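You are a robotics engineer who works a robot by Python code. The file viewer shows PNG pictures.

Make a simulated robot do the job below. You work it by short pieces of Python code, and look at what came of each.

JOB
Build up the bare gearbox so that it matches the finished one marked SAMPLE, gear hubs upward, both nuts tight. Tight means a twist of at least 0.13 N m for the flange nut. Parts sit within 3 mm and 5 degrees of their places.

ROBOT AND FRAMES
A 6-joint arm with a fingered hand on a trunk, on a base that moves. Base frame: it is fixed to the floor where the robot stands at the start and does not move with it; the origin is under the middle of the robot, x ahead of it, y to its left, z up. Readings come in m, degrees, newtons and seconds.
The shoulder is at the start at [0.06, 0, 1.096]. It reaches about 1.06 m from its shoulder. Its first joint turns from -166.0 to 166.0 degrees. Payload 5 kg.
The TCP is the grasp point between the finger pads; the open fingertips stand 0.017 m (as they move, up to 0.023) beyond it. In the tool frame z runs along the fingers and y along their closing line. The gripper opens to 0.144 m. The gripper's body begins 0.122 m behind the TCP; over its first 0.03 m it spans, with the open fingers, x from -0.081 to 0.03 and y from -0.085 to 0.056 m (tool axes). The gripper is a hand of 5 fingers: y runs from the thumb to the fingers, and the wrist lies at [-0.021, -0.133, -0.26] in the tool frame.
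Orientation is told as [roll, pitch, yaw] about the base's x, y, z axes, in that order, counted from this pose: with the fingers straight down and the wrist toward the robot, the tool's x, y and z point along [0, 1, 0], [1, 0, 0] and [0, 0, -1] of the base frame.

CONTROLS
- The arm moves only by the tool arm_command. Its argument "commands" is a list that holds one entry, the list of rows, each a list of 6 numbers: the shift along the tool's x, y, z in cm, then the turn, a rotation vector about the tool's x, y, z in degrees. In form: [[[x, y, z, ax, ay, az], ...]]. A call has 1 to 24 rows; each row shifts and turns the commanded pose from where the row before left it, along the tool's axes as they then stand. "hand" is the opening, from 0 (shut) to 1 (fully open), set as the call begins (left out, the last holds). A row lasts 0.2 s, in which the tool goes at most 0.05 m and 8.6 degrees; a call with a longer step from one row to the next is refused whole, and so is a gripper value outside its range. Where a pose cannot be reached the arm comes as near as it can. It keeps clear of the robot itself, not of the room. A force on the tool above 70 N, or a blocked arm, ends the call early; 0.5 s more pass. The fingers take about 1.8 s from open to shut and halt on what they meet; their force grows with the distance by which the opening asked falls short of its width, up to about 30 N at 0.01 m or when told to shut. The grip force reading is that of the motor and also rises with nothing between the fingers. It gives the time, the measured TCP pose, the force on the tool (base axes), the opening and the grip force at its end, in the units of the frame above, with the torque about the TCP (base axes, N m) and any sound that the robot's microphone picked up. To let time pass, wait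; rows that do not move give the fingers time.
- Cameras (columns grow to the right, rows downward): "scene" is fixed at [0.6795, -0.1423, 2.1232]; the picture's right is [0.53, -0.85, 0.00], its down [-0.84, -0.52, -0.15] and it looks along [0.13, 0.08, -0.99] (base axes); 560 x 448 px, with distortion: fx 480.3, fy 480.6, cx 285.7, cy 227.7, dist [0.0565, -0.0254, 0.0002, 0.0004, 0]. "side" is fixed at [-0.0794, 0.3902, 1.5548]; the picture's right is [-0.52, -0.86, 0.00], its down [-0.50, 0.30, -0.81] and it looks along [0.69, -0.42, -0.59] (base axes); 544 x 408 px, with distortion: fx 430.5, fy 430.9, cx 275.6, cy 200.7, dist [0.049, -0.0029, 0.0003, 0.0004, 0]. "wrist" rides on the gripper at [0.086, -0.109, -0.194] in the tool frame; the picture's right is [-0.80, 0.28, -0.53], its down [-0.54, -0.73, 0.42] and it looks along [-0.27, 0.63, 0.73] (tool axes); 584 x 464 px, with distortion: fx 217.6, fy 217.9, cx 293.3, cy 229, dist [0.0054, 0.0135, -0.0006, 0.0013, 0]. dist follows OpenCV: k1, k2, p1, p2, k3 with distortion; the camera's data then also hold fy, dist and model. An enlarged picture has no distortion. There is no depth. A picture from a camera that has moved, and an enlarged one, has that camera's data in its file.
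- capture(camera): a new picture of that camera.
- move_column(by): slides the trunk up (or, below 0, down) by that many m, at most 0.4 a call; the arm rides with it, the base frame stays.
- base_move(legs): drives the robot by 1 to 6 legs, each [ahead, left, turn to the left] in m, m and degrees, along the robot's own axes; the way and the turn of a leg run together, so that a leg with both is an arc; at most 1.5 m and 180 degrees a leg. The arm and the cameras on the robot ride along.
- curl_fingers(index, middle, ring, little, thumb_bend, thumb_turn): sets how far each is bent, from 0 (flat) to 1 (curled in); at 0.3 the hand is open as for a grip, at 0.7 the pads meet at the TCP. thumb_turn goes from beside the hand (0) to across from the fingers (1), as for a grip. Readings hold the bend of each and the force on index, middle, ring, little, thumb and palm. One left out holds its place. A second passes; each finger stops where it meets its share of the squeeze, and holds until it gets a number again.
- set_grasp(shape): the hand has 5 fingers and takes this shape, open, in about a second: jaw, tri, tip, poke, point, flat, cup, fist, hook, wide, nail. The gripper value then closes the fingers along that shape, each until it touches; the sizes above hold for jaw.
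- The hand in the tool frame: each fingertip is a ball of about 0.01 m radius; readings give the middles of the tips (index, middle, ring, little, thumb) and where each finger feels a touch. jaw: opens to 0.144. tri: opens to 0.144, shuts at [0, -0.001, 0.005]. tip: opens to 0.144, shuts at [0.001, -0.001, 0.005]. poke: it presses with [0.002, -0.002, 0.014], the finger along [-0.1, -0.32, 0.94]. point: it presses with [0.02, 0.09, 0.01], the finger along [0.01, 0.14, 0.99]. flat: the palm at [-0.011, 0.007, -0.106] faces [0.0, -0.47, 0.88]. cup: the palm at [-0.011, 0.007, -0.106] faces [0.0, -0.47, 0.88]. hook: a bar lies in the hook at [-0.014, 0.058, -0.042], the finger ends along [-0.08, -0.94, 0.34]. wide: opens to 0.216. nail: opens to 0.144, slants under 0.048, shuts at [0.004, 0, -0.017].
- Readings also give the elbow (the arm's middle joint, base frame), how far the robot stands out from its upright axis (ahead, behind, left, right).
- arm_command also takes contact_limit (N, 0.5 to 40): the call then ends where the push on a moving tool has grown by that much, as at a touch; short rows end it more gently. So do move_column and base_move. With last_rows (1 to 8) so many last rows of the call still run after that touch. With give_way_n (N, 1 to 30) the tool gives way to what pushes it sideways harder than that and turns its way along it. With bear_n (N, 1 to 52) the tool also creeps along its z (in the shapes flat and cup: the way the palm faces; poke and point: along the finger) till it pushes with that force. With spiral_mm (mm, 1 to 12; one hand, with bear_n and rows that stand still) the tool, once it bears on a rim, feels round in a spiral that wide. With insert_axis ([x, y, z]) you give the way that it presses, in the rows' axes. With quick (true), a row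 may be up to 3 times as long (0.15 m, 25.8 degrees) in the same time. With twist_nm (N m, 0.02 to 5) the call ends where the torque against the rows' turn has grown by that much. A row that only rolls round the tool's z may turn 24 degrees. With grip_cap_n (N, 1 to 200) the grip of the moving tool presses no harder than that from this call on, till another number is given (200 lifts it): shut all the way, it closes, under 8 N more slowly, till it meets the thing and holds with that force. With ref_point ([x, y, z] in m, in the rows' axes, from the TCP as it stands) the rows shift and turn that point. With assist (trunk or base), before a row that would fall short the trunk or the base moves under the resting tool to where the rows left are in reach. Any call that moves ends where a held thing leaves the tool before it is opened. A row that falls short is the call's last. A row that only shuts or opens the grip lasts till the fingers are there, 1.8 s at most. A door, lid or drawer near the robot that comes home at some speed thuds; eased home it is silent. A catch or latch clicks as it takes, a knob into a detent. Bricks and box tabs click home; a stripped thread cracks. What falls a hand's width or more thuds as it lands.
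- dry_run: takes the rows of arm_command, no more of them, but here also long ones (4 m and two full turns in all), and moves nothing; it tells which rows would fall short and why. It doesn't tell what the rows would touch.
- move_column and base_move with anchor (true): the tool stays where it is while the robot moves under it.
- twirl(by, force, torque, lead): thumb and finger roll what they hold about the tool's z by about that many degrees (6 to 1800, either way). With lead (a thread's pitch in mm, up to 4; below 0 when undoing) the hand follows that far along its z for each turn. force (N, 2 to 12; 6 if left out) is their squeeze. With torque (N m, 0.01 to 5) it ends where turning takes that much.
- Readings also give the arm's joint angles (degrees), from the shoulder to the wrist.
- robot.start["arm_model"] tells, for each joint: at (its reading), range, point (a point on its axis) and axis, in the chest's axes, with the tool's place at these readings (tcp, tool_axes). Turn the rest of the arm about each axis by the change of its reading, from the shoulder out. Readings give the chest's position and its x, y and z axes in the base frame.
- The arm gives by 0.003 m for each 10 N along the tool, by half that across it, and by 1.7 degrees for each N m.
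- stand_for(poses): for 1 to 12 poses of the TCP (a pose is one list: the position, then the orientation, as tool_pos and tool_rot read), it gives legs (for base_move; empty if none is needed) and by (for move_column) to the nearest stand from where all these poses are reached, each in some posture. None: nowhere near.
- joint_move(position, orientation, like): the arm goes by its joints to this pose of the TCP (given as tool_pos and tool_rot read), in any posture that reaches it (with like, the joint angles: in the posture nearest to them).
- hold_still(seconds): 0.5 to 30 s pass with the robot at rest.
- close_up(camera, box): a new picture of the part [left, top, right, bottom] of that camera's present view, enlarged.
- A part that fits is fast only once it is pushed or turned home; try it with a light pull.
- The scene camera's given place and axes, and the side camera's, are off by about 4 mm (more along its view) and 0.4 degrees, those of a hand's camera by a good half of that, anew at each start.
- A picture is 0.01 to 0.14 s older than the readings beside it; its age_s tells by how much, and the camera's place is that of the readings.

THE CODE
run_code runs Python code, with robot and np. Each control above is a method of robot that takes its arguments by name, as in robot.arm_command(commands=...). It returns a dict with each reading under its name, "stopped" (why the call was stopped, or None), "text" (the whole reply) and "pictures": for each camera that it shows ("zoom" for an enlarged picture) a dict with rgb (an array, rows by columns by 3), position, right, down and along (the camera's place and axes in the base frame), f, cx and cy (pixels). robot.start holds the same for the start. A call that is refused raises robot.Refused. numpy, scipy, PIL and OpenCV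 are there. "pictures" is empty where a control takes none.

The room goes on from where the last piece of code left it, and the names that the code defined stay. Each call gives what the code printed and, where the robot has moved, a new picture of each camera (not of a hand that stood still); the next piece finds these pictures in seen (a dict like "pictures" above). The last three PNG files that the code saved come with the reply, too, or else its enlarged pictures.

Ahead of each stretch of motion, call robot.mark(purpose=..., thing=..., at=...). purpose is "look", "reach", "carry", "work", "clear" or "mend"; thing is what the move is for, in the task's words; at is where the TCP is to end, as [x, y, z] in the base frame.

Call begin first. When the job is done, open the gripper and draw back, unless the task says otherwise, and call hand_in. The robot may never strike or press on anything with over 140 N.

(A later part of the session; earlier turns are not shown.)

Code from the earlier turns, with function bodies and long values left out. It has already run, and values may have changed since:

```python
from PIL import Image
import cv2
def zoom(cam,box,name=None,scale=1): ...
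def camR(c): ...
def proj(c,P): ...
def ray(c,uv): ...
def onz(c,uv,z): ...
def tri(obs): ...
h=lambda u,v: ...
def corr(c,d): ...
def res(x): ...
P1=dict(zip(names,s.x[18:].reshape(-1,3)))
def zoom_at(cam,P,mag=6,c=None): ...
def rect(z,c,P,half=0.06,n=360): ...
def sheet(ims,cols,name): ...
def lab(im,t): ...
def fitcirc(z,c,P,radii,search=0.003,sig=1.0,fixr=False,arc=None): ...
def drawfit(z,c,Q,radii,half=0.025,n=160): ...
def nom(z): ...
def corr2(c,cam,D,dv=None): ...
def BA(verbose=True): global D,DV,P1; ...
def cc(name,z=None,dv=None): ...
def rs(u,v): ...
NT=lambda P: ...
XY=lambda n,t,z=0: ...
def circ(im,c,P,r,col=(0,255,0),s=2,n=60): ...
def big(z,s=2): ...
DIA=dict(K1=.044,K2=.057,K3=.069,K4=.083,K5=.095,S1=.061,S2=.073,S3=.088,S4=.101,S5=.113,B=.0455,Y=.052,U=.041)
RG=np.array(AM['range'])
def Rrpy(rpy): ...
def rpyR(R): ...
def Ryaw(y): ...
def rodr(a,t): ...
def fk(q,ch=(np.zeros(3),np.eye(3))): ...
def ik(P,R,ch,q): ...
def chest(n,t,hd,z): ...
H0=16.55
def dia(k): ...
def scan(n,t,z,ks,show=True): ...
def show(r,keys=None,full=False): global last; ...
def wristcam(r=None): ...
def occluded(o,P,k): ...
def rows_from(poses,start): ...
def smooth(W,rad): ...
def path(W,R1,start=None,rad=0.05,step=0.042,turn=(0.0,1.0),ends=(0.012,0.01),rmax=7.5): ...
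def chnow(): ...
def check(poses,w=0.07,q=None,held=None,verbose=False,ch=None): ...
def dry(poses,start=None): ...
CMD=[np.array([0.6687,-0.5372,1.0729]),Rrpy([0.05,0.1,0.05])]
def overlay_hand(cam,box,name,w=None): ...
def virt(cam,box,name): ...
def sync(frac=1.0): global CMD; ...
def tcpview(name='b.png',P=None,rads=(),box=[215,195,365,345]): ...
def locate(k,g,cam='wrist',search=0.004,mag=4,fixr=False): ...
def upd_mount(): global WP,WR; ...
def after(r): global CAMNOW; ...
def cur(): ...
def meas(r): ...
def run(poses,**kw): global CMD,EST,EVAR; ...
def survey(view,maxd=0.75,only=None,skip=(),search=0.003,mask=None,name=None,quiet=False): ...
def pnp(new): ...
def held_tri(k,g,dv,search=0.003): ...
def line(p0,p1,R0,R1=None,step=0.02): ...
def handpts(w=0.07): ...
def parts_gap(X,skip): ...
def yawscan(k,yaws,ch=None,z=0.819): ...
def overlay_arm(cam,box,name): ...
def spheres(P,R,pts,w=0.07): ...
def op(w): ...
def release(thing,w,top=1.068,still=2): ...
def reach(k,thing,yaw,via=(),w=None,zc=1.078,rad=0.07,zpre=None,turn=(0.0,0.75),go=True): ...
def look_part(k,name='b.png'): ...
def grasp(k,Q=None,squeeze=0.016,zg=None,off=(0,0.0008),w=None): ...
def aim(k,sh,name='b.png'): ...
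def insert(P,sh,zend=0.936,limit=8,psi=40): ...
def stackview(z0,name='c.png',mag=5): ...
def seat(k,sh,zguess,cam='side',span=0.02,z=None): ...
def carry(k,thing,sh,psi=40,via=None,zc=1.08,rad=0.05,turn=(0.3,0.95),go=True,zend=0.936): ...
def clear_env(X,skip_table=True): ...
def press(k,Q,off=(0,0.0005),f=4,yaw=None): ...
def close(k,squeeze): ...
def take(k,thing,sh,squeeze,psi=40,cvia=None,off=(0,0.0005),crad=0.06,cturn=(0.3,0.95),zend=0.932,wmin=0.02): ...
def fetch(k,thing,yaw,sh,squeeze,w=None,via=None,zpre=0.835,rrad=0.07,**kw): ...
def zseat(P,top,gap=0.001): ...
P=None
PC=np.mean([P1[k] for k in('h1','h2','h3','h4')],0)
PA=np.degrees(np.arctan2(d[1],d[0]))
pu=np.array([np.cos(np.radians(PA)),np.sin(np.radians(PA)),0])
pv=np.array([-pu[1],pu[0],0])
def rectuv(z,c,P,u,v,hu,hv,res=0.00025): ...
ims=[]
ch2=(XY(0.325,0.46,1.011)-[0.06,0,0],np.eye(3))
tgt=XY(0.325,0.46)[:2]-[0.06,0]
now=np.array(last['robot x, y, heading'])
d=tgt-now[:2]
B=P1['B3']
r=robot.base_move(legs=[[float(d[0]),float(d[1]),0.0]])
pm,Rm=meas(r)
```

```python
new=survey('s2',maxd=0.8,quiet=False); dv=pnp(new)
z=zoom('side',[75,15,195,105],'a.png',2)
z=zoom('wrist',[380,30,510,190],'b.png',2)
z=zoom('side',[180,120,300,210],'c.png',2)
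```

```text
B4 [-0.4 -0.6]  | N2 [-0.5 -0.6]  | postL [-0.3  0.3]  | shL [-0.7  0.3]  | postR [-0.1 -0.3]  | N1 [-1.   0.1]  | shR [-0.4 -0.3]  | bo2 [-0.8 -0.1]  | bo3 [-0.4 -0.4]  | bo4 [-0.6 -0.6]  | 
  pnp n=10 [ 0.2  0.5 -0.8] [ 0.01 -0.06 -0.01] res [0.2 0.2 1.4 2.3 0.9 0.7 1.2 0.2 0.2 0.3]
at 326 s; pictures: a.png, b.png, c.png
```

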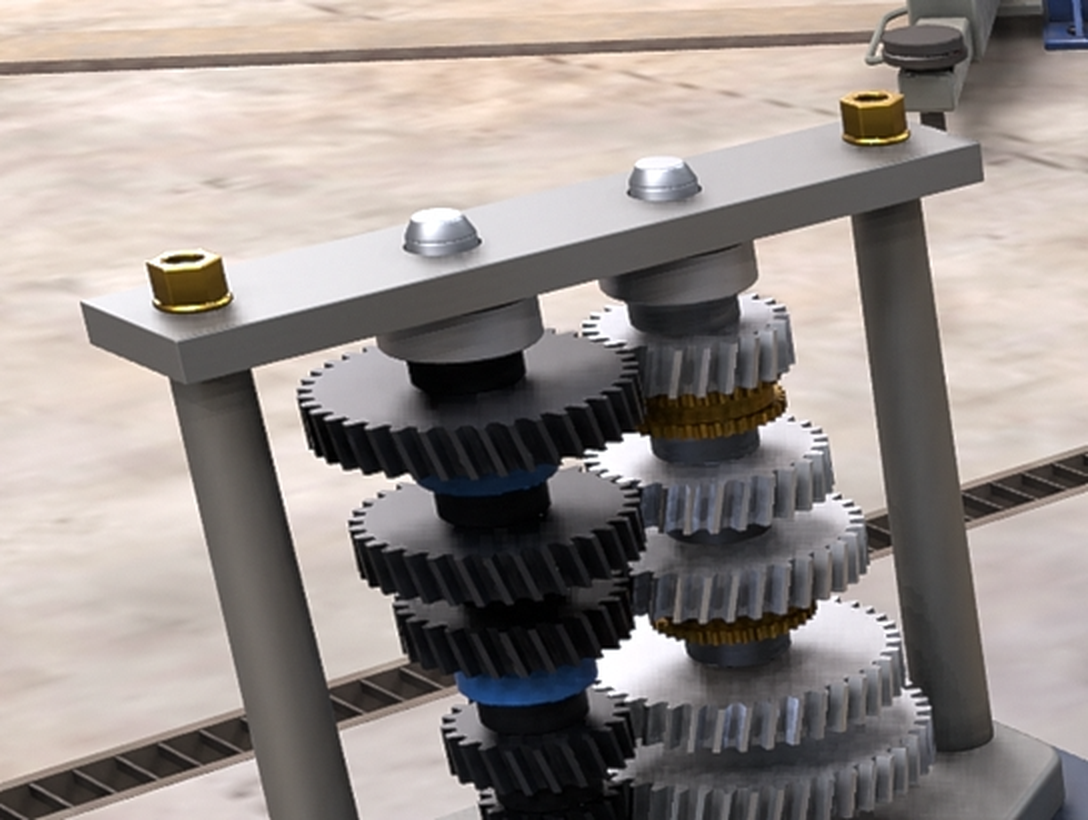

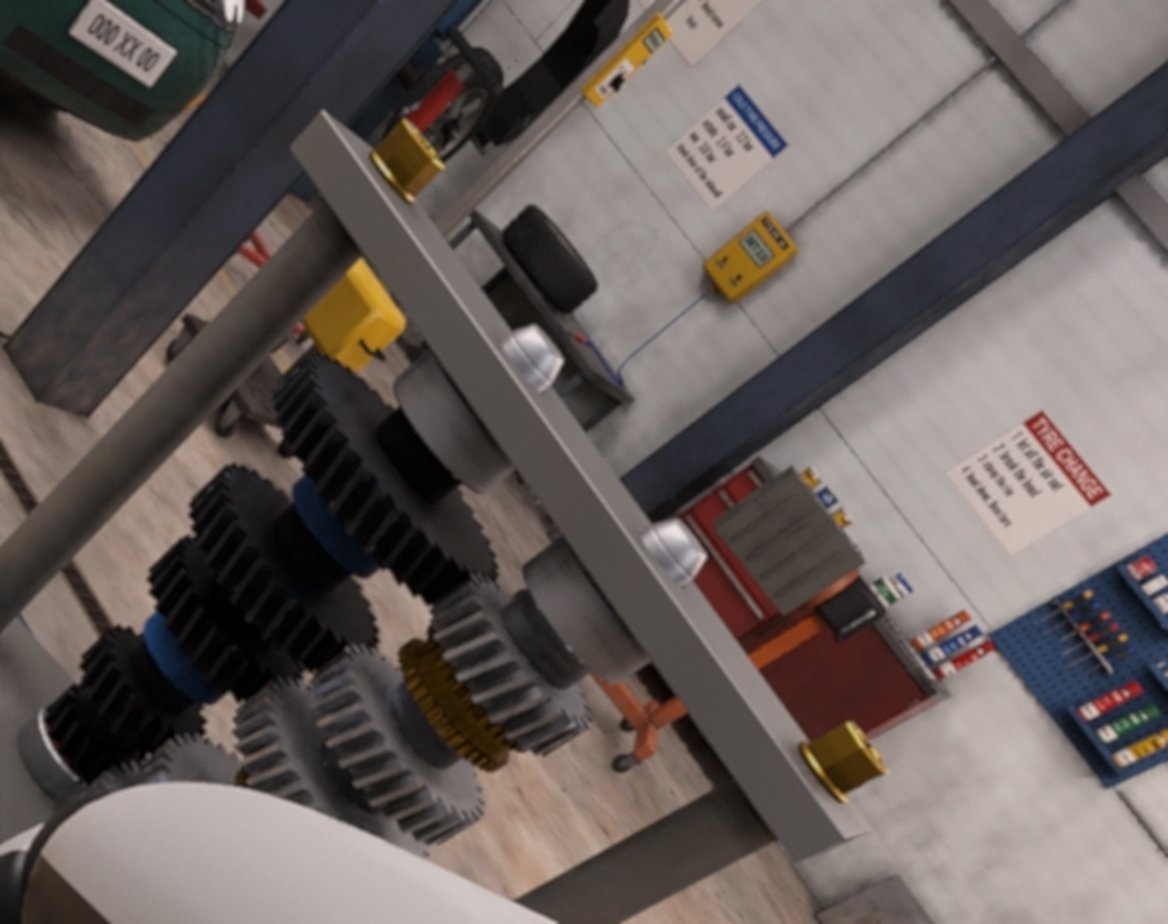

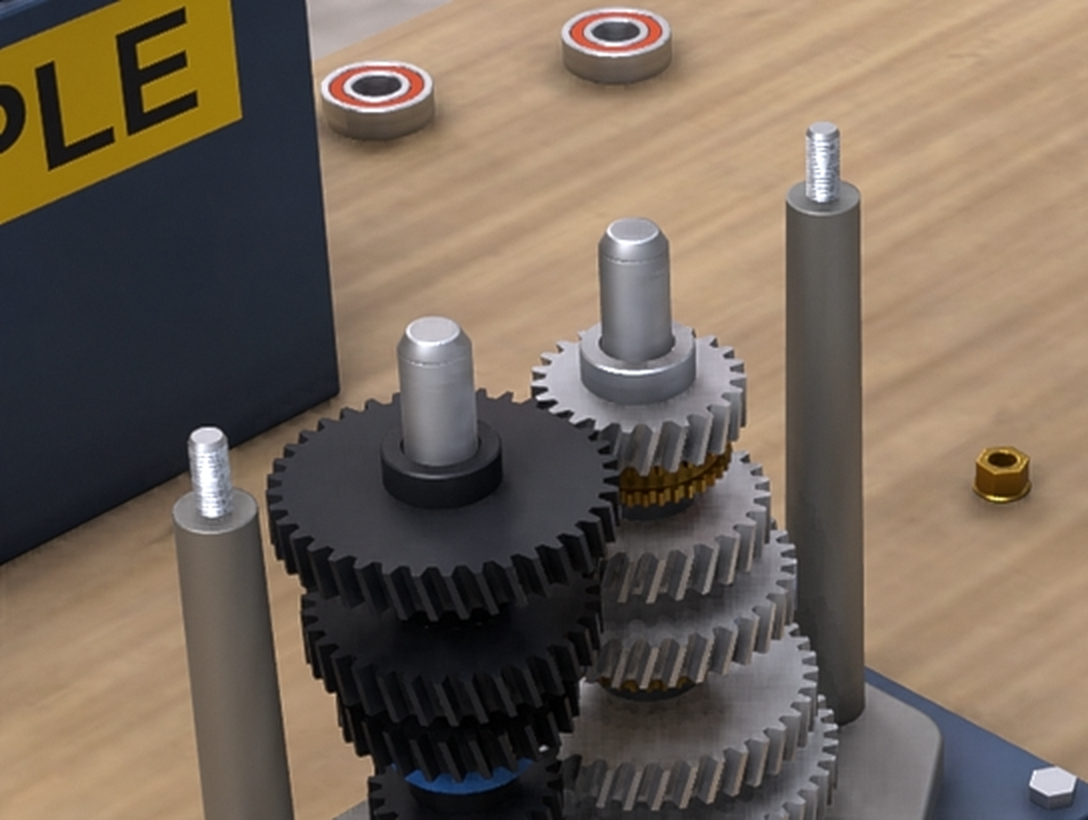

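```python
B=P1['B3']; print(NT(B),NT(P1['B4']))
via=[XY(0.86,0.55,1.03),XY(1.08,0.585,0.93),np.r_[B[:2],0.885]]
ps=reach('B3','bearing',23,via=via,w=0.0625,zpre=0.835,go=False,turn=(0,0.7))
check(ps,w=0.0625,verbose=True); dry(ps)
```

```text
[1.1755 0.5582 0.8157] [1.1389 0.6618 0.8157]
rows 16 ikerr 0.1 elbow 45..115 wrist>=44 dq<=10 gap gearbox 54 (row 0) sample 67
[0.768 0.399 1.074] [-0.  0. 55.] [-10. -16.   0. 115.  12.  67. -75.] [  0. 115.  67.   4.  54. 199.]
[0.788 0.432 1.064] [-0.  0. 53.] [ -6. -13.   0. 114.  14.  66. -78.] [  0. 114.  66.   4.  81. 176.]
[0.809 0.467 1.054] [-0.  0. 49.] [ -2.  -9.   0. 112.  15.  64. -79.] [  0. 112.  64.   4. 118. 155.]
[0.83  0.501 1.044] [-0.  0. 46.] [  1.  -5.   0. 109.  16.  62. -78.] [  0. 109.  62.   4. 158. 146.]
[0.857 0.53  1.032] [-0.  0. 41.] [  3.  -1.   0. 106.  17.  60. -76.] [  0. 106.  60.   5. 194. 143.]
[0.889 0.55  1.017] [-0.  0. 37.] [  3.   5.   0. 102.  17.  56. -72.] [  0. 102.  56.   5. 217. 133.]
[0.926 0.56  1.   ] [-0.  0. 33.] [  2.  10.   0.  98.  16.  51. -66.] [  0.  98.  51.   6. 213. 126.]
[0.963 0.566 0.983] [-0.  0. 29.] [  1.  16.   0.  94.  15.  48. -59.] [  0.  94.  48.   7. 214. 128.]
[1.    0.572 0.966] [-0.  0. 26.] [ -0.  22.   0.  88.  13.  45. -53.] [  0.  88.  45.   6. 224. 137.]
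[1.038 0.578 0.949] [-0.  0. 24.] [ -1.  28.   0.  81.  10.  44. -47.] [  0.  81.  44.   7. 241. 145.]
[1.075 0.579 0.932] [ 0.  0. 23.] [ -2.  35.   0.  73.   8.  45. -44.] [  0.  73.  45.   8. 234. 147.]
[1.112 0.575 0.915] [ 0.  0. 23.] [ -3.  42.   0.  64.   6.  47. -42.] [  0.  64.  47.   9. 214. 125.]
[1.148 0.566 0.895] [ 0.  0. 23.] [ -5.  50.   0.  53.   3.  50. -40.] [  0.  53.  50.  10. 187. 104.]
[1.169 0.56  0.869] [ 0.  0. 23.] [ -5.  56.   0.  46.   2.  50. -39.] [  0.  46.  50.   7. 165.  83.]
[1.175 0.558 0.847] [ 0.  0. 23.] [ -6.  58.   0.  45.   3.  49. -38.] [  0.  45.  49.   2. 155.  71.]
[1.176 0.558 0.835] [ 0.  0. 23.] [ -6.  59.   0.  46.   3.  47. -38.] [  0.  46.  47.   1. 153.  67.]
rows 16 ikerr 0.1 elbow 45..115 wrist>=44 dq<=10 gap gearbox 54 (row 0) sample 67
every row is in reach
fingertips at the last pose, as now bent (base frame): [[1.338, -0.164, 0.829], [1.348, -0.188, 0.829], [1.29, -0.236, 0.914], [1.296, -0.252, 0.923], [1.227, -0.225, 0.83]]
at 326 s; pictures: scene, wrist, side
```

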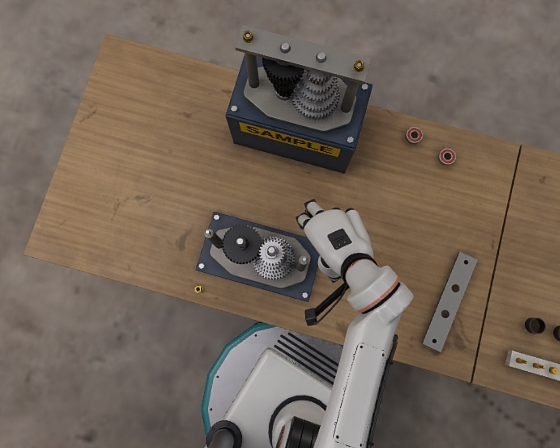

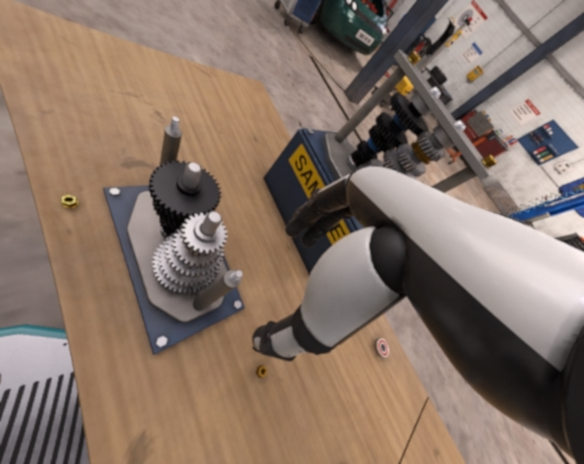

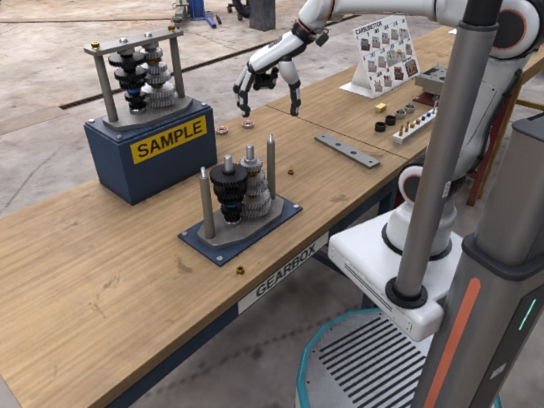

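```python
cvia=[np.r_[B[:2],0.875],XY(1.06,0.585,0.94),XY(0.86,0.52,1.04),XY(0.77,0.38,1.08)]
P=fetch('B3','bearing',23,'shL',0.017,w=0.0625,via=via,cvia=cvia,zend=1.011,psi=40,cturn=(0.3,0.95))
```

```text
rows 16 ikerr 0.1 elbow 45..115 wrist>=45 dq<=10 gap gearbox 54 (row 0) sample 67
clock 330.3 | ft_force [0.3, 0.3, 0.6] | moment [0.02, 0.0, 0.0] | gripper_width 0.0639 | gripper_force 0.0 | finger forces [0.0, 0.1, 0.0, 0.1, 0.0, 0.0] | joint angles [-5.8, 58.1, 0.0, 46.9, 3.7, 46.7, -38.3] | stopped None ["joints allow a turn about the tool's z of: [60.0, -20.0]"]
  TCP [ 1.286  -0.1995  0.8337] [-0.07 -0.03 23.1 ] chest z 1.0112 read-aim mm [ 0.2  0.7 -1.3] tips [[0.0116, 0.0428, 0.0058], [-0.0135, 0.0418, 0.005], [0.0006, -0.0445, 0.0027]]
  part B3 seen at [ 1.2875 -0.2003  0.8157] off map [ 1.6 -0.1] radii [0.0137 0.0197] score 7.2 | in tool (cam) [-1.4  0.3 17.8] (est) [-0.5 -0.4 18.1]
clock 332.3 | ft_force [-1.3, 0.1, 4.0] | moment [0.02, 0.02, 0.03] | gripper_width 0.0639 | gripper_force 0.0 | finger forces [2.4, 0.0, 0.0, 0.1, 1.9, 0.0] | joint angles [-5.7, 59.0, 0.0, 47.8, 5.1, 44.7, -38.7] | stopped None ['mean force: [-0.12, -0.19, 2.31]', 'touch: [[0.0173, 0.0435, 0.0169], -, -, -, [0.0052, -0.0485, 0.0168]]', "joints allow a turn about the tool's z of: [60.0, -20.0]"]
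  TCP [ 1.2864 -0.2004  0.8171] [ 0.   -0.12 23.11] chest z 1.0112 read-aim mm [ 0.6  0.3 -7.6] tips [[0.0115, 0.0407, 0.0059], [-0.0135, 0.0418, 0.005], [0.0006, -0.0445, 0.0027]]
clock 333.4 | ft_force [-1.4, -0.8, 3.6] | moment [0.0, 0.11, -0.03] | gripper_width 0.0391 | gripper_force 30.1 | finger forces [13.3, 10.9, 0.0, 0.1, 26.5, 0.0] | joint angles [-5.7, 58.9, 0.0, 47.9, 4.8, 45.0, -38.6] | stopped None ['mean force: [-0.51, -0.19, 3.57]', 'touch: [[0.0089, 0.02, 0.0052], [-0.0115, 0.0201, 0.0049], -, -, [0.0016, -0.0252, 0.0055]]', "joints allow a turn about the tool's z of: [60.0, -20.0]"]
  TCP [ 1.2849 -0.2015  0.817 ] [ 0.02  0.09 23.16] chest z 1.0112 read-aim mm [-1.5 -1.1 -0. ] tips [[0.0115, 0.0274, 0.0047], [-0.0129, 0.0271, 0.0047], [0.0004, -0.0318, 0.0044]]
rows 20 ikerr 0.1 elbow 47..117 wrist>=44 dq<=9 gap gearbox 24 (row 19) sample 65
clock 339.1 | ft_force [0.4, 0.4, -1.1] | moment [0.01, 0.02, 0.01] | gripper_width 0.036 | gripper_force 21.3 | finger forces [10.8, 12.0, 0.0, 0.0, 19.3, 0.0] | joint angles [-44.4, -16.0, 0.0, 117.9, -2.3, 48.9, -30.1] | stopped None ['touch: [[0.0098, 0.0218, 0.0061], [-0.0104, 0.021, 0.0046], -, -, [0.002, -0.0223, 0.004]]', "joints allow a turn about the tool's z of: [150.0, -100.0]"]
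  TCP [0.7517 0.02   1.0555] [-0.09 -0.14 56.29] chest z 1.0115 read-aim mm [ 0.4  0.5 -0.5] tips [[0.0134, 0.0252, 0.0064], [-0.0129, 0.0271, 0.0047], [0.0004, -0.0318, 0.0044]]
  pnp n=7 [ 0.6 -0.1 -0.1] [-0.1  -0.11  0.1 ] res [0.3 0.5 0.3 0.7 0.4 0.4 0.5]
  bore vs shaft mm [ 0.5  1.1 23. ] ray gap 0.01 wrist [-0.   1.  23.8] side [-0.8  1.7 23.8] in tool [-0.5  1.4  2.1] radii [0.0138 0.0196] [0.0138 0.0196]
at 339 s; pictures: scene, wrist, side, a.png, b.png
```

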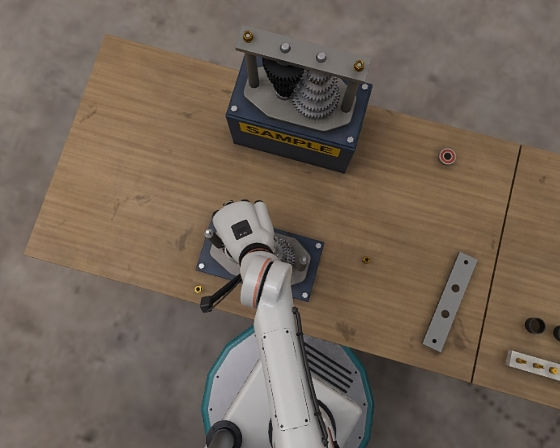

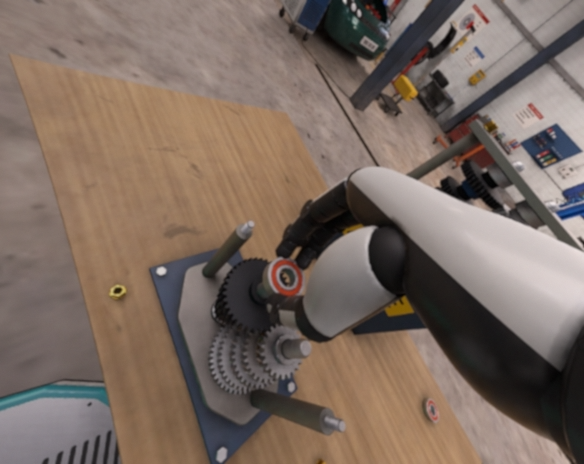

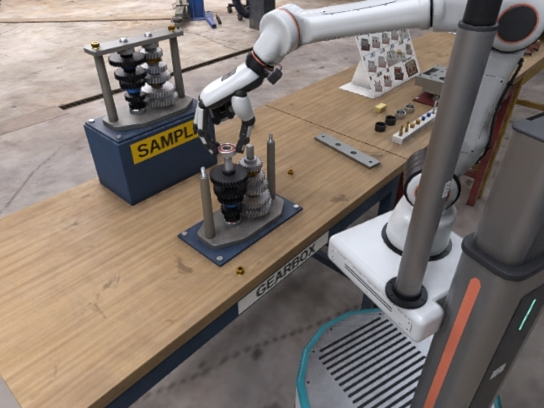

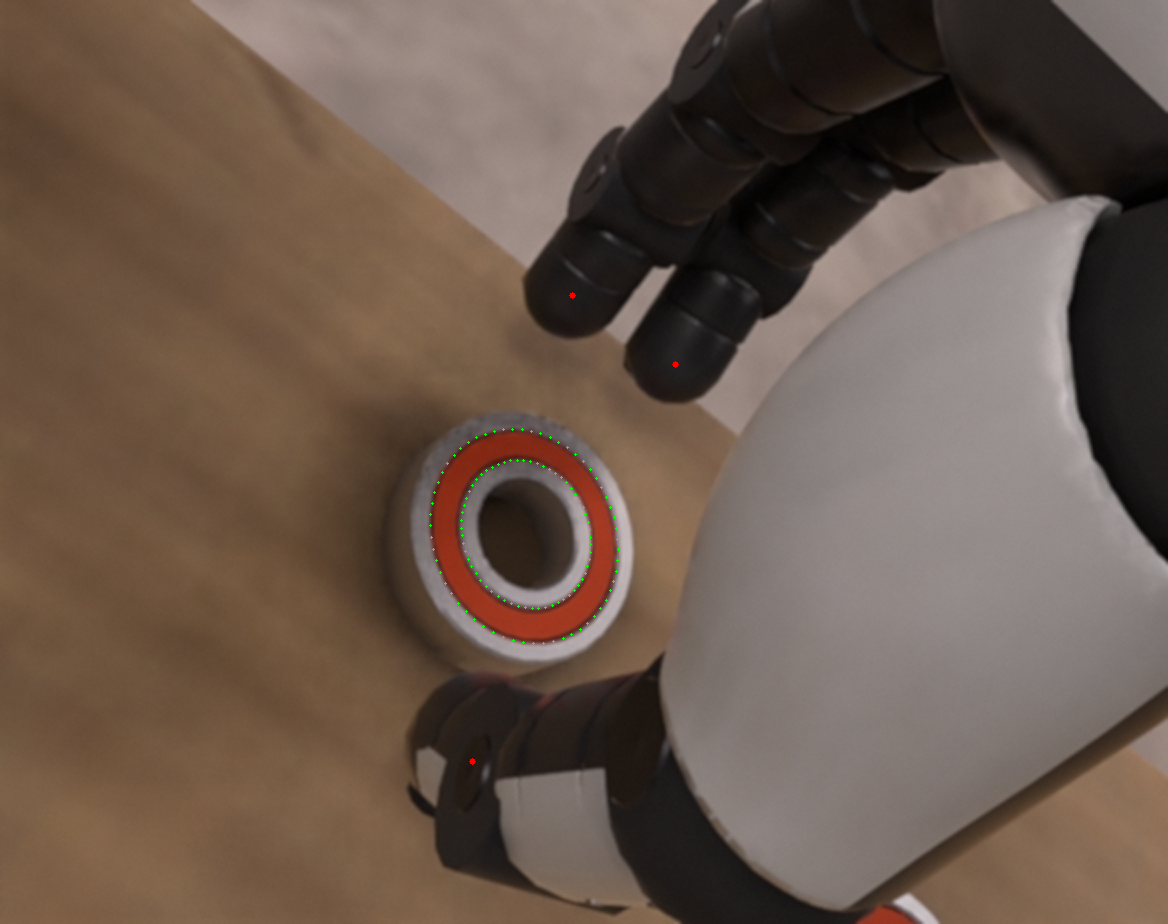

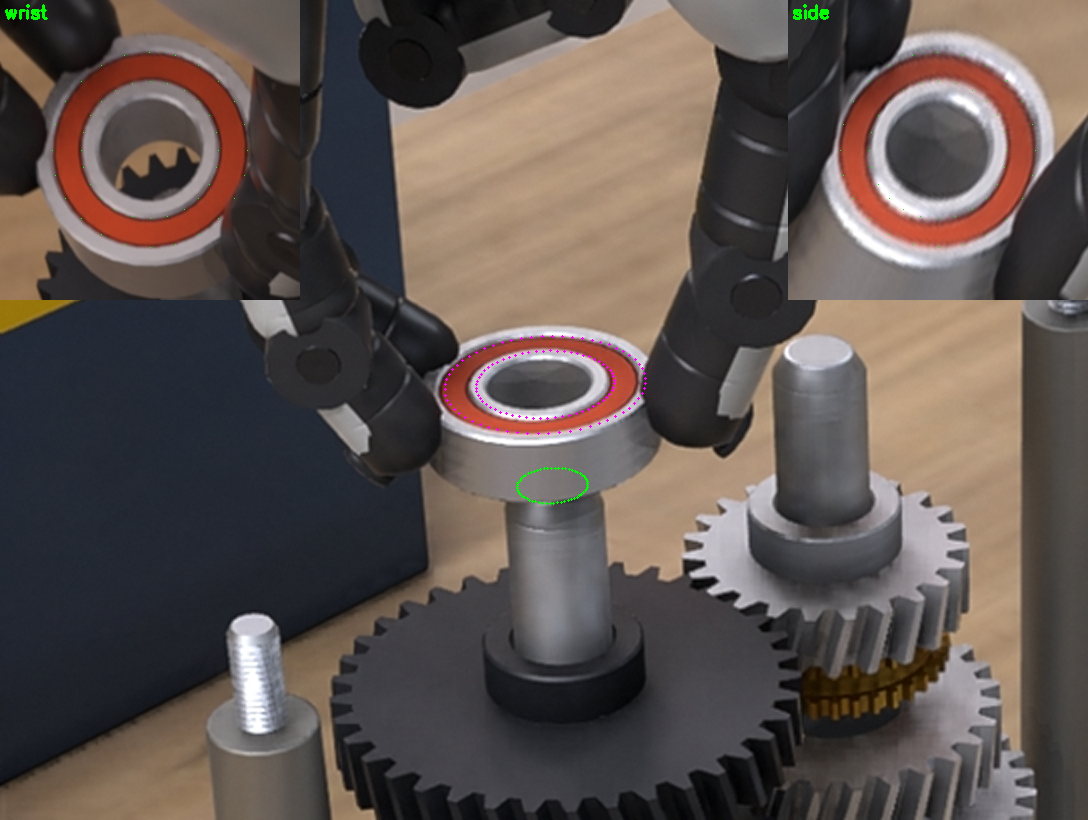

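```python
r=insert(P,'shL',zend=zseat(P,1.0085))
print(r['stopped'],cur()[0])
if not r['stopped'] and np.linalg.norm(r['ft_force'])<8:
    release('bearing',0.0625,top=1.062)
    z=stackview(1.0); seat('B3','shL',1.0085,span=0.006)
```

```text
clock 341.6 | ft_force [0.0, 0.4, -2.0] | moment [-0.01, -0.01, -0.04] | gripper_width 0.036 | gripper_force 21.7 | finger forces [11.2, 11.9, 0.1, 0.0, 19.3, 0.0] | joint angles [-44.1, -14.9, 0.0, 123.1, 1.9, 41.8, -31.3] | stopped None ['touch: [[0.009, 0.0212, 0.0056], [-0.0094, 0.0209, 0.0052], -, -, [0.0008, -0.0235, 0.0053]]', "joints allow a turn about the tool's z of: [0.0, -110.0]"]
  TCP [0.7516 0.0193 1.0119] [-0.07 -0.02 56.68] chest z 1.0115 read-aim mm [0.8 0.8 0.5] tips [[0.0134, 0.0252, 0.0064], [-0.0129, 0.0271, 0.0047], [0.0004, -0.0318, 0.0044]]
None [0.7516 0.0193 1.0119]
clock 344.1 | ft_force [0.1, -1.2, -1.1] | moment [-0.04, 0.02, -0.02] | gripper_width 0.0631 | gripper_force 0.1 | finger forces [0.0, 0.0, 0.0, 0.0, 0.0, 0.0] | joint angles [-44.2, -16.3, 0.0, 117.3, -2.3, 50.0, -31.1] | stopped None ["joints allow a turn about the tool's z of: [150.0, -100.0]"]
  TCP [0.7518 0.0195 1.0617] [-0.13 -0.07 56.72] chest z 1.0115 read-aim mm [ 0.4  0.6 -0.7] tips [[0.0117, 0.0424, 0.0061], [-0.012, 0.0417, 0.0065], [0.0002, -0.0441, 0.0032]]
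  seat B3 top at 1.0083 expected 1.0085 score 8.2 median 5.0
at 344 s; pictures: scene, wrist, side, c.png
```

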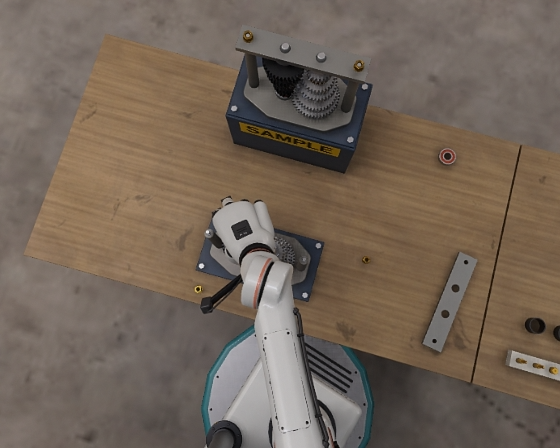

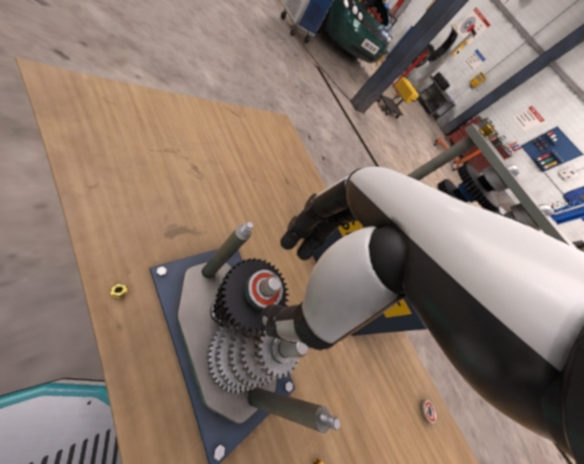

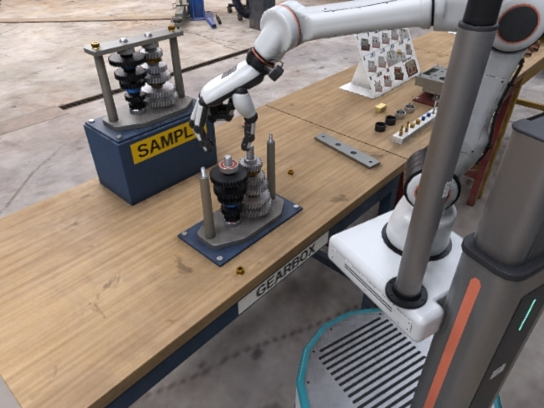

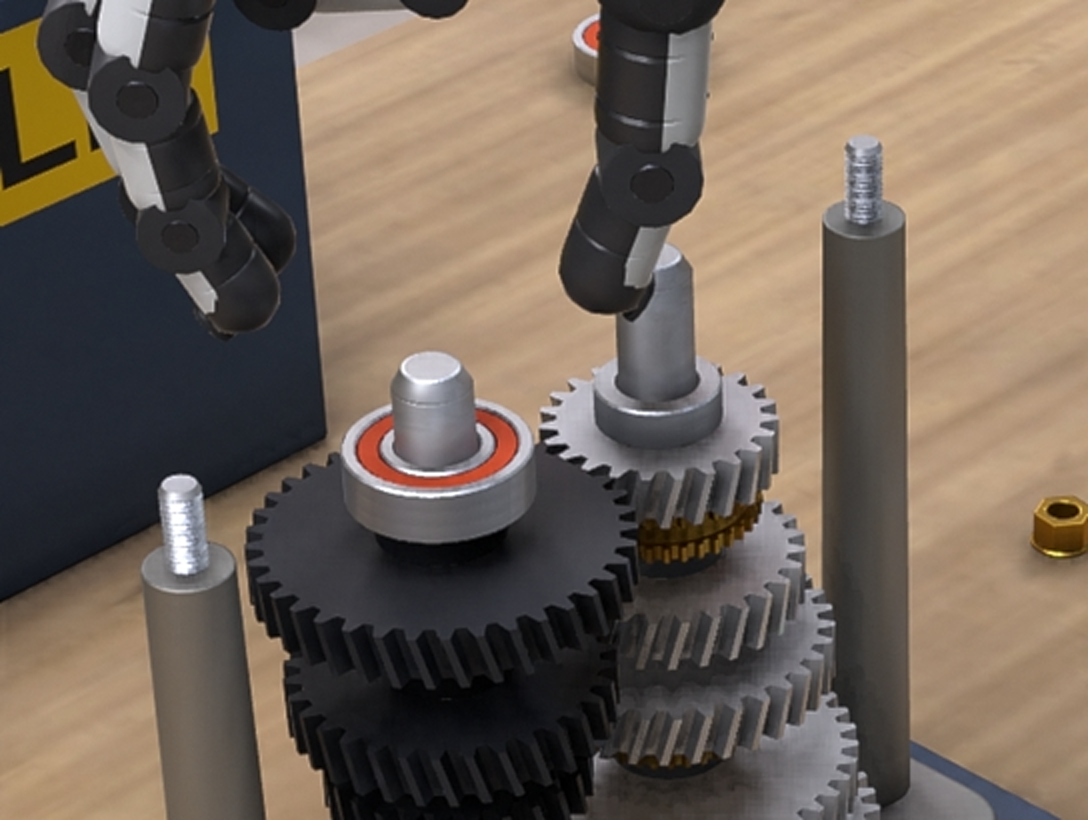

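```python
B=P1['B4']; p,R=cur()
via=[XY(0.745,0.235,1.082),XY(0.80,0.40,1.078),XY(1.04,0.64,0.94),np.r_[B[:2],0.885]]
cvia=[np.r_[B[:2],0.875],XY(1.03,0.64,0.945),XY(0.85,0.53,1.045),XY(0.77,0.40,1.08)]
ps=reach('B4','bearing',17,via=via,w=0.0625,zpre=0.835,go=False); print(len(ps))
check(ps,w=0.0625,verbose=True); r=robot.dry_run(commands=[rows_from(ps,CMD)]); print(r['text'])
```

```text
rows 20 ikerr 0.1 elbow 53..116 wrist>=42 dq<=9 gap gearbox 26 (row 1) sample 96
20
[0.736 0.218 1.071] [-0. -0. 56.] [-40. -17.   0. 116.  -1.  52. -35.] [  0. 116.  52.   4.  27. 227.]
[0.75  0.253 1.078] [-0. -0. 54.] [-35. -17.   0. 116.   1.  55. -40.] [  0. 116.  55.   6.  26. 216.]
[0.764 0.291 1.081] [-0. -0. 51.] [-29. -17.   0. 115.   3.  56. -45.] [  0. 115.  56.   6.  33. 204.]
[0.776 0.329 1.08 ] [-0. -0. 48.] [-23. -17.   0. 115.   4.  57. -48.] [  0. 115.  57.   6.  28. 192.]
[0.791 0.367 1.077] [-0. -0. 45.] [-18. -15.   0. 114.   6.  57. -51.] [  0. 114.  57.   5.  40. 177.]
[0.81  0.401 1.07 ] [-0. -0. 41.] [-14. -13.   0. 113.   7.  56. -52.] [  0. 113.  56.   4.  67. 156.]
[0.833 0.432 1.059] [-0. -0. 38.] [-10.  -9.   0. 112.   8.  54. -52.] [  0. 112.  54.   4.  99. 131.]
[0.859 0.459 1.044] [-0. -0. 34.] [ -8.  -5.   0. 109.   9.  51. -51.] [  0. 109.  51.   4. 131. 110.]
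[0.886 0.486 1.029] [-0. -0. 31.] [ -6.  -1.   0. 107.   9.  48. -49.] [  0. 107.  48.   5. 163.  98.]
[0.912 0.512 1.014] [-0. -0. 27.] [ -4.   4.   0. 104.  10.  46. -47.] [  0. 104.  46.   5. 188.  96.]
[0.938 0.538 0.998] [-0. -0. 24.] [ -3.   9.   0. 100.  10.  44. -45.] [  0. 100.  44.   5. 194. 110.]
[0.965 0.565 0.983] [-0. -0. 21.] [ -1.  14.   0.  96.   9.  43. -44.] [  0.  96.  43.   5. 208. 135.]
[0.991 0.591 0.968] [-0. -0. 19.] [  0.  20.   0.  91.   9.  42. -42.] [  0.  91.  42.   5. 227. 163.]
[1.019 0.616 0.952] [-0. -0. 17.] [  1.  25.   0.  85.   8.  42. -41.] [  0.  85.  42.   6. 251. 190.]
[1.049 0.636 0.935] [ 0.  0. 17.] [  2.  32.   0.  77.   8.  43. -42.] [  0.  77.  43.   7. 260. 190.]
[1.082 0.649 0.917] [ 0.  0. 17.] [  2.  39.   0.  68.   7.  45. -42.] [  0.  68.  45.   9. 248. 179.]
[1.114 0.656 0.894] [ 0.  0. 17.] [  2.  46.   0.  59.   5.  47. -41.] [  0.  59.  47.   9. 225. 169.]
[1.133 0.661 0.868] [ 0.  0. 17.] [  2.  52.   0.  53.   5.  47. -41.] [  0.  53.  47.   6. 208. 162.]
[1.139 0.662 0.846] [ 0.  0. 17.] [  2.  54.   0.  53.   6.  46. -41.] [  0.  53.  46.   2. 202. 158.]
[1.139 0.662 0.835] [ 0.  0. 17.] [  2.  55.   0.  53.   7.  44. -41.] [  0.  53.  44.   1. 200. 156.]
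rows 20 ikerr 0.1 elbow 53..116 wrist>=42 dq<=9 gap gearbox 26 (row 1) sample 96
every row is in reach
fingertips at the last pose, as now bent (base frame): [[1.315, -0.287, 0.826], [1.322, -0.309, 0.825], [1.279, -0.347, 0.911], [1.282, -0.364, 0.92], [1.236, -0.323, 0.828]]
at 344 s; pictures: scene, wrist, side
```

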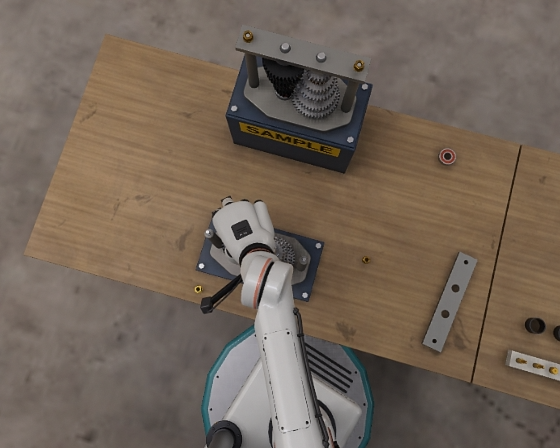

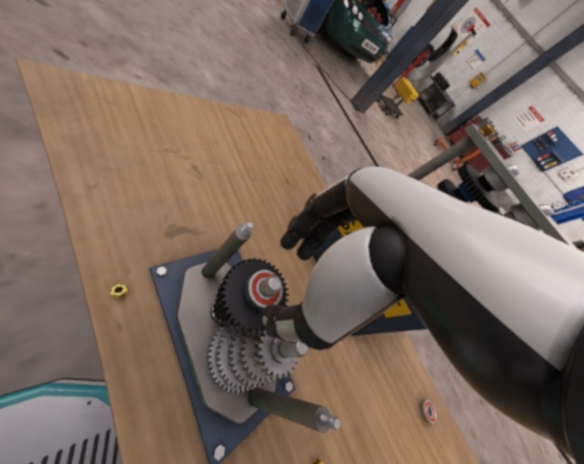

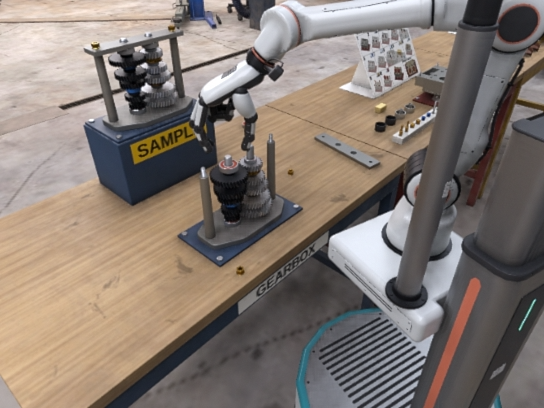

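```python
P=fetch('B4','bearing',17,'shR',0.017,w=0.0625,via=via,cvia=cvia,zend=1.011,psi=40,cturn=(0.3,0.95))
```

```text
rows 20 ikerr 0.1 elbow 53..116 wrist>=42 dq<=9 gap gearbox 26 (row 1) sample 96
clock 349.2 | ft_force [1.1, 0.4, 0.5] | moment [-0.01, 0.0, 0.02] | gripper_width 0.0631 | gripper_force 0.1 | finger forces [0.0, 0.0, 0.0, 0.1, 0.0, 0.0] | joint angles [1.8, 53.8, 0.0, 54.8, 7.1, 43.3, -40.9] | stopped None ["joints allow a turn about the tool's z of: [70.0, -30.0]"]
  TCP [ 1.2788 -0.3083  0.8317] [ 0.09  0.19 16.89] chest z 1.0096 read-aim mm [-1.4  1.7 -3.4] tips [[0.0117, 0.0424, 0.0061], [-0.012, 0.0417, 0.0065], [0.0002, -0.0441, 0.0032]]
  part B4 seen at [ 1.2818 -0.3094  0.8157] off map [1.6 0.5] radii [0.0137 0.0198] score 7.0 | in tool (cam) [-2.3  2.8 15.7] (est) [-2.   0.9 16. ]
clock 351.3 | ft_force [-2.2, -0.1, 5.5] | moment [0.06, -0.03, 0.0] | gripper_width 0.0634 | gripper_force 0.1 | finger forces [2.5, 0.7, 0.1, 0.1, 1.5, 0.1] | joint angles [2.0, 55.2, 0.0, 54.7, 8.4, 42.0, -41.6] | stopped None ['mean force: [-0.84, -0.08, 2.83]', 'touch: [[0.0188, 0.0433, 0.0166], [-0.0183, 0.0386, 0.0173], -, -, [0.0058, -0.0483, 0.0171]]', "joints allow a turn about the tool's z of: [70.0, -30.0]"]
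  TCP [ 1.2807 -0.3107  0.8173] [ 0.22  0.06 16.78] chest z 1.0096 read-aim mm [-0.  -0.7 -7.4] tips [[0.0123, 0.0416, 0.006], [-0.0113, 0.0423, 0.0053], [0.0002, -0.0441, 0.0032]]
clock 352.4 | ft_force [0.5, 0.1, 2.0] | moment [0.01, 0.0, 0.02] | gripper_width 0.0388 | gripper_force 30.3 | finger forces [14.0, 11.4, 0.0, 0.0, 24.0, 0.0] | joint angles [2.0, 55.1, 0.0, 54.6, 8.1, 42.2, -41.4] | stopped None ['mean force: [-0.26, 0.09, 3.21]', 'touch: [[0.0108, 0.0221, 0.007], [-0.0094, 0.0226, 0.0051], -, -, [0.0002, -0.023, 0.0037]]', "joints allow a turn about the tool's z of: [70.0, -30.0]"]
  TCP [ 1.2799 -0.3106  0.8165] [ 0.15  0.21 16.72] chest z 1.0096 read-aim mm [-0.8  0.1 -0.8] tips [[0.0127, 0.0266, 0.0052], [-0.0127, 0.0281, 0.0043], [-0.0005, -0.0296, 0.004]]
rows 18 ikerr 0.0 elbow 54..118 wrist>=43 dq<=9 gap gearbox 24 (row 17) sample 147
clock 357.9 | ft_force [0.2, 0.2, -2.0] | moment [0.04, -0.01, -0.01] | gripper_width 0.0365 | gripper_force 22.8 | finger forces [12.1, 11.6, 0.0, 0.1, 20.1, 0.0] | joint angles [-32.0, -21.3, 0.0, 122.5, 6.1, 53.5, -48.5] | stopped None ['touch: [[0.0088, 0.0209, 0.0047], [-0.0095, 0.0216, 0.0052], -, -, [-0.0006, -0.0232, 0.0043]]', "joints allow a turn about the tool's z of: [180.0, -100.0]"]
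  TCP [ 0.7717 -0.0544  1.0533] [-0.07 -0.19 56.58] chest z 1.0119 read-aim mm [-0.9 -2.2 -2.8] tips [[0.0115, 0.0264, 0.0051], [-0.0131, 0.0273, 0.0054], [-0.0001, -0.0318, 0.0038]]
  pnp n=7 [ 0.6 -0.6 -1.1] [-0.   -0.08  0.05] res [0.4 0.6 0.6 0.3 0.4 0.4 0.3]
  bore vs shaft mm [-1.9 -1.5 20.9] ray gap 0.04 wrist [-2.6 -1.8 22.1] side [-3.9 -0.5 22.1] in tool [0.3 0.7 2. ] radii [0.0137 0.0195] [0.0138 0.0194]
at 358 s; pictures: scene, wrist, side, a.png, b.png
```

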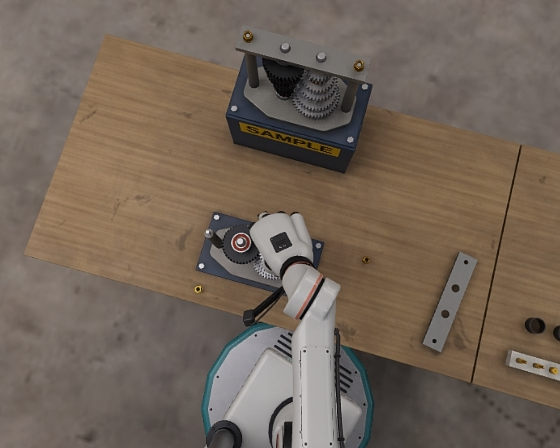

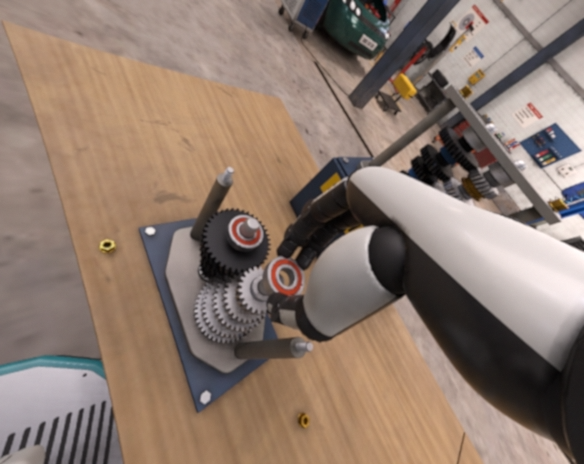

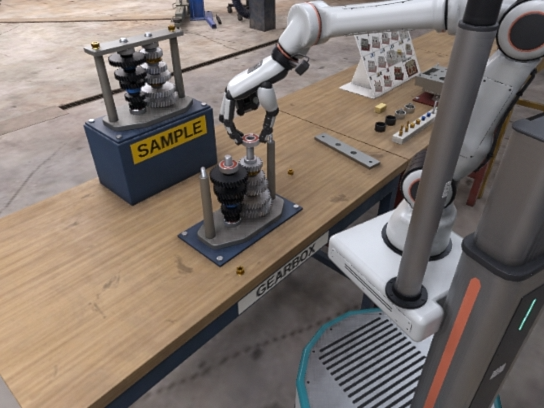

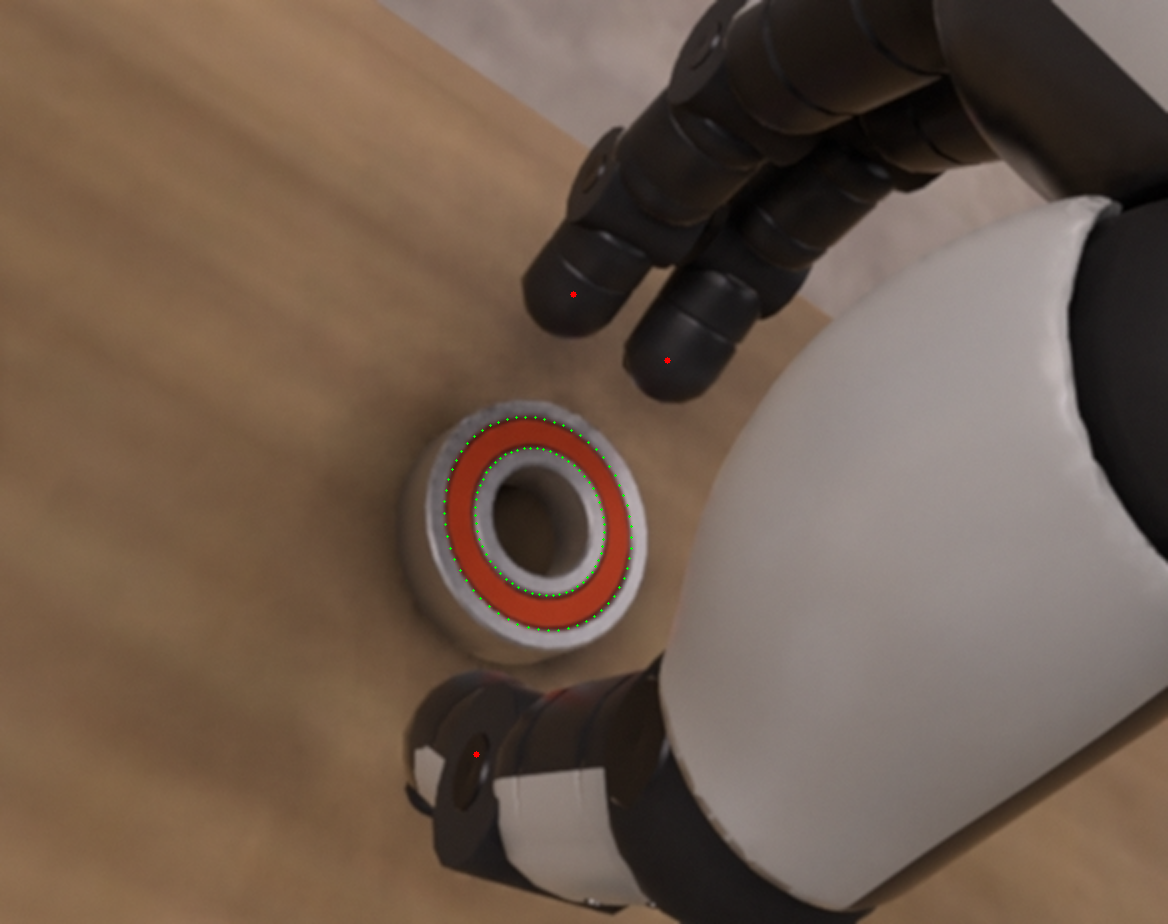

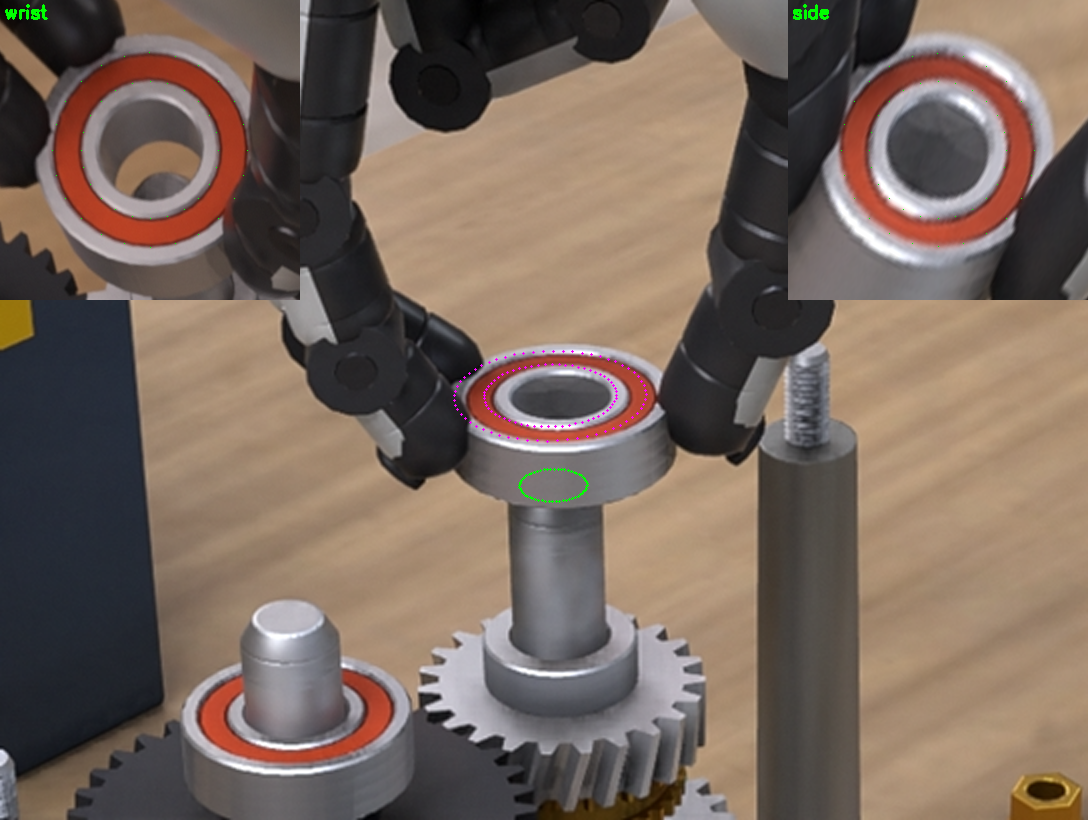

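```python
print(RG.T)
p,R=cur(); T=P1['shR']; A=p+np.r_[(T-P)[:2],0]; Rt=Ryaw(H0+40); ze=zseat(P,1.0083)
ps=line(np.r_[A[:2],1.05],np.r_[A[:2],ze],Rt,step=0.005)
check(ps,w=0.045,verbose=True); print(robot.dry_run(commands=[rows_from(ps,CMD)])['text'])
```

```text
[[-164.  -84.    0.    2. -164. -164. -172.]
 [ 164.  118.    0.  147.  164.  164.  172.]]
[0.726 0.271 1.045] [ 0.  0. 57.] [-32. -21.   0. 123.   7.  52. -49.] [  0. 123.  52.   1.  11. 231.]
[0.726 0.271 1.04 ] [ 0.  0. 57.] [-32. -21.   0. 124.   7.  52. -49.] [  0. 124.  52.   1.  11. 229.]
[0.726 0.271 1.035] [ 0.  0. 57.] [-32. -21.   0. 125.   8.  51. -49.] [  0. 125.  51.   1.  11. 228.]
[0.726 0.271 1.031] [ 0.  0. 57.] [-32. -20.   0. 125.   8.  50. -49.] [  0. 125.  50.   1.  11. 227.]
[0.726 0.271 1.026] [ 0.  0. 57.] [-32. -20.   0. 126.   9.  49. -49.] [  0. 126.  49.   1.  11. 226.]
[0.726 0.271 1.021] [ 0.  0. 57.] [-32. -20.   0. 126.   9.  48. -49.] [  0. 126.  48.   1.  11. 225.]
[0.726 0.271 1.016] [ 0.  0. 57.] [-32. -20.   0. 127.  10.  48. -50.] [  0. 127.  48.   1.   8. 224.]
[0.726 0.271 1.011] [ 0.  0. 57.] [-32. -20.   0. 127.  11.  47. -50.] [  0. 127.  47.   1.   3. 223.]
rows 8 ikerr 0.0 elbow 123..127 wrist>=47 dq<=1 gap gearbox 3 (row 7) sample 223
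every row is in reach
fingertips at the last pose, as now bent (base frame): [[0.778, -0.024, 1.007], [0.798, -0.038, 1.007], [0.799, -0.077, 1.105], [0.813, -0.089, 1.112], [0.756, -0.079, 1.008]]
at 358 s; pictures: scene, wrist, side
```

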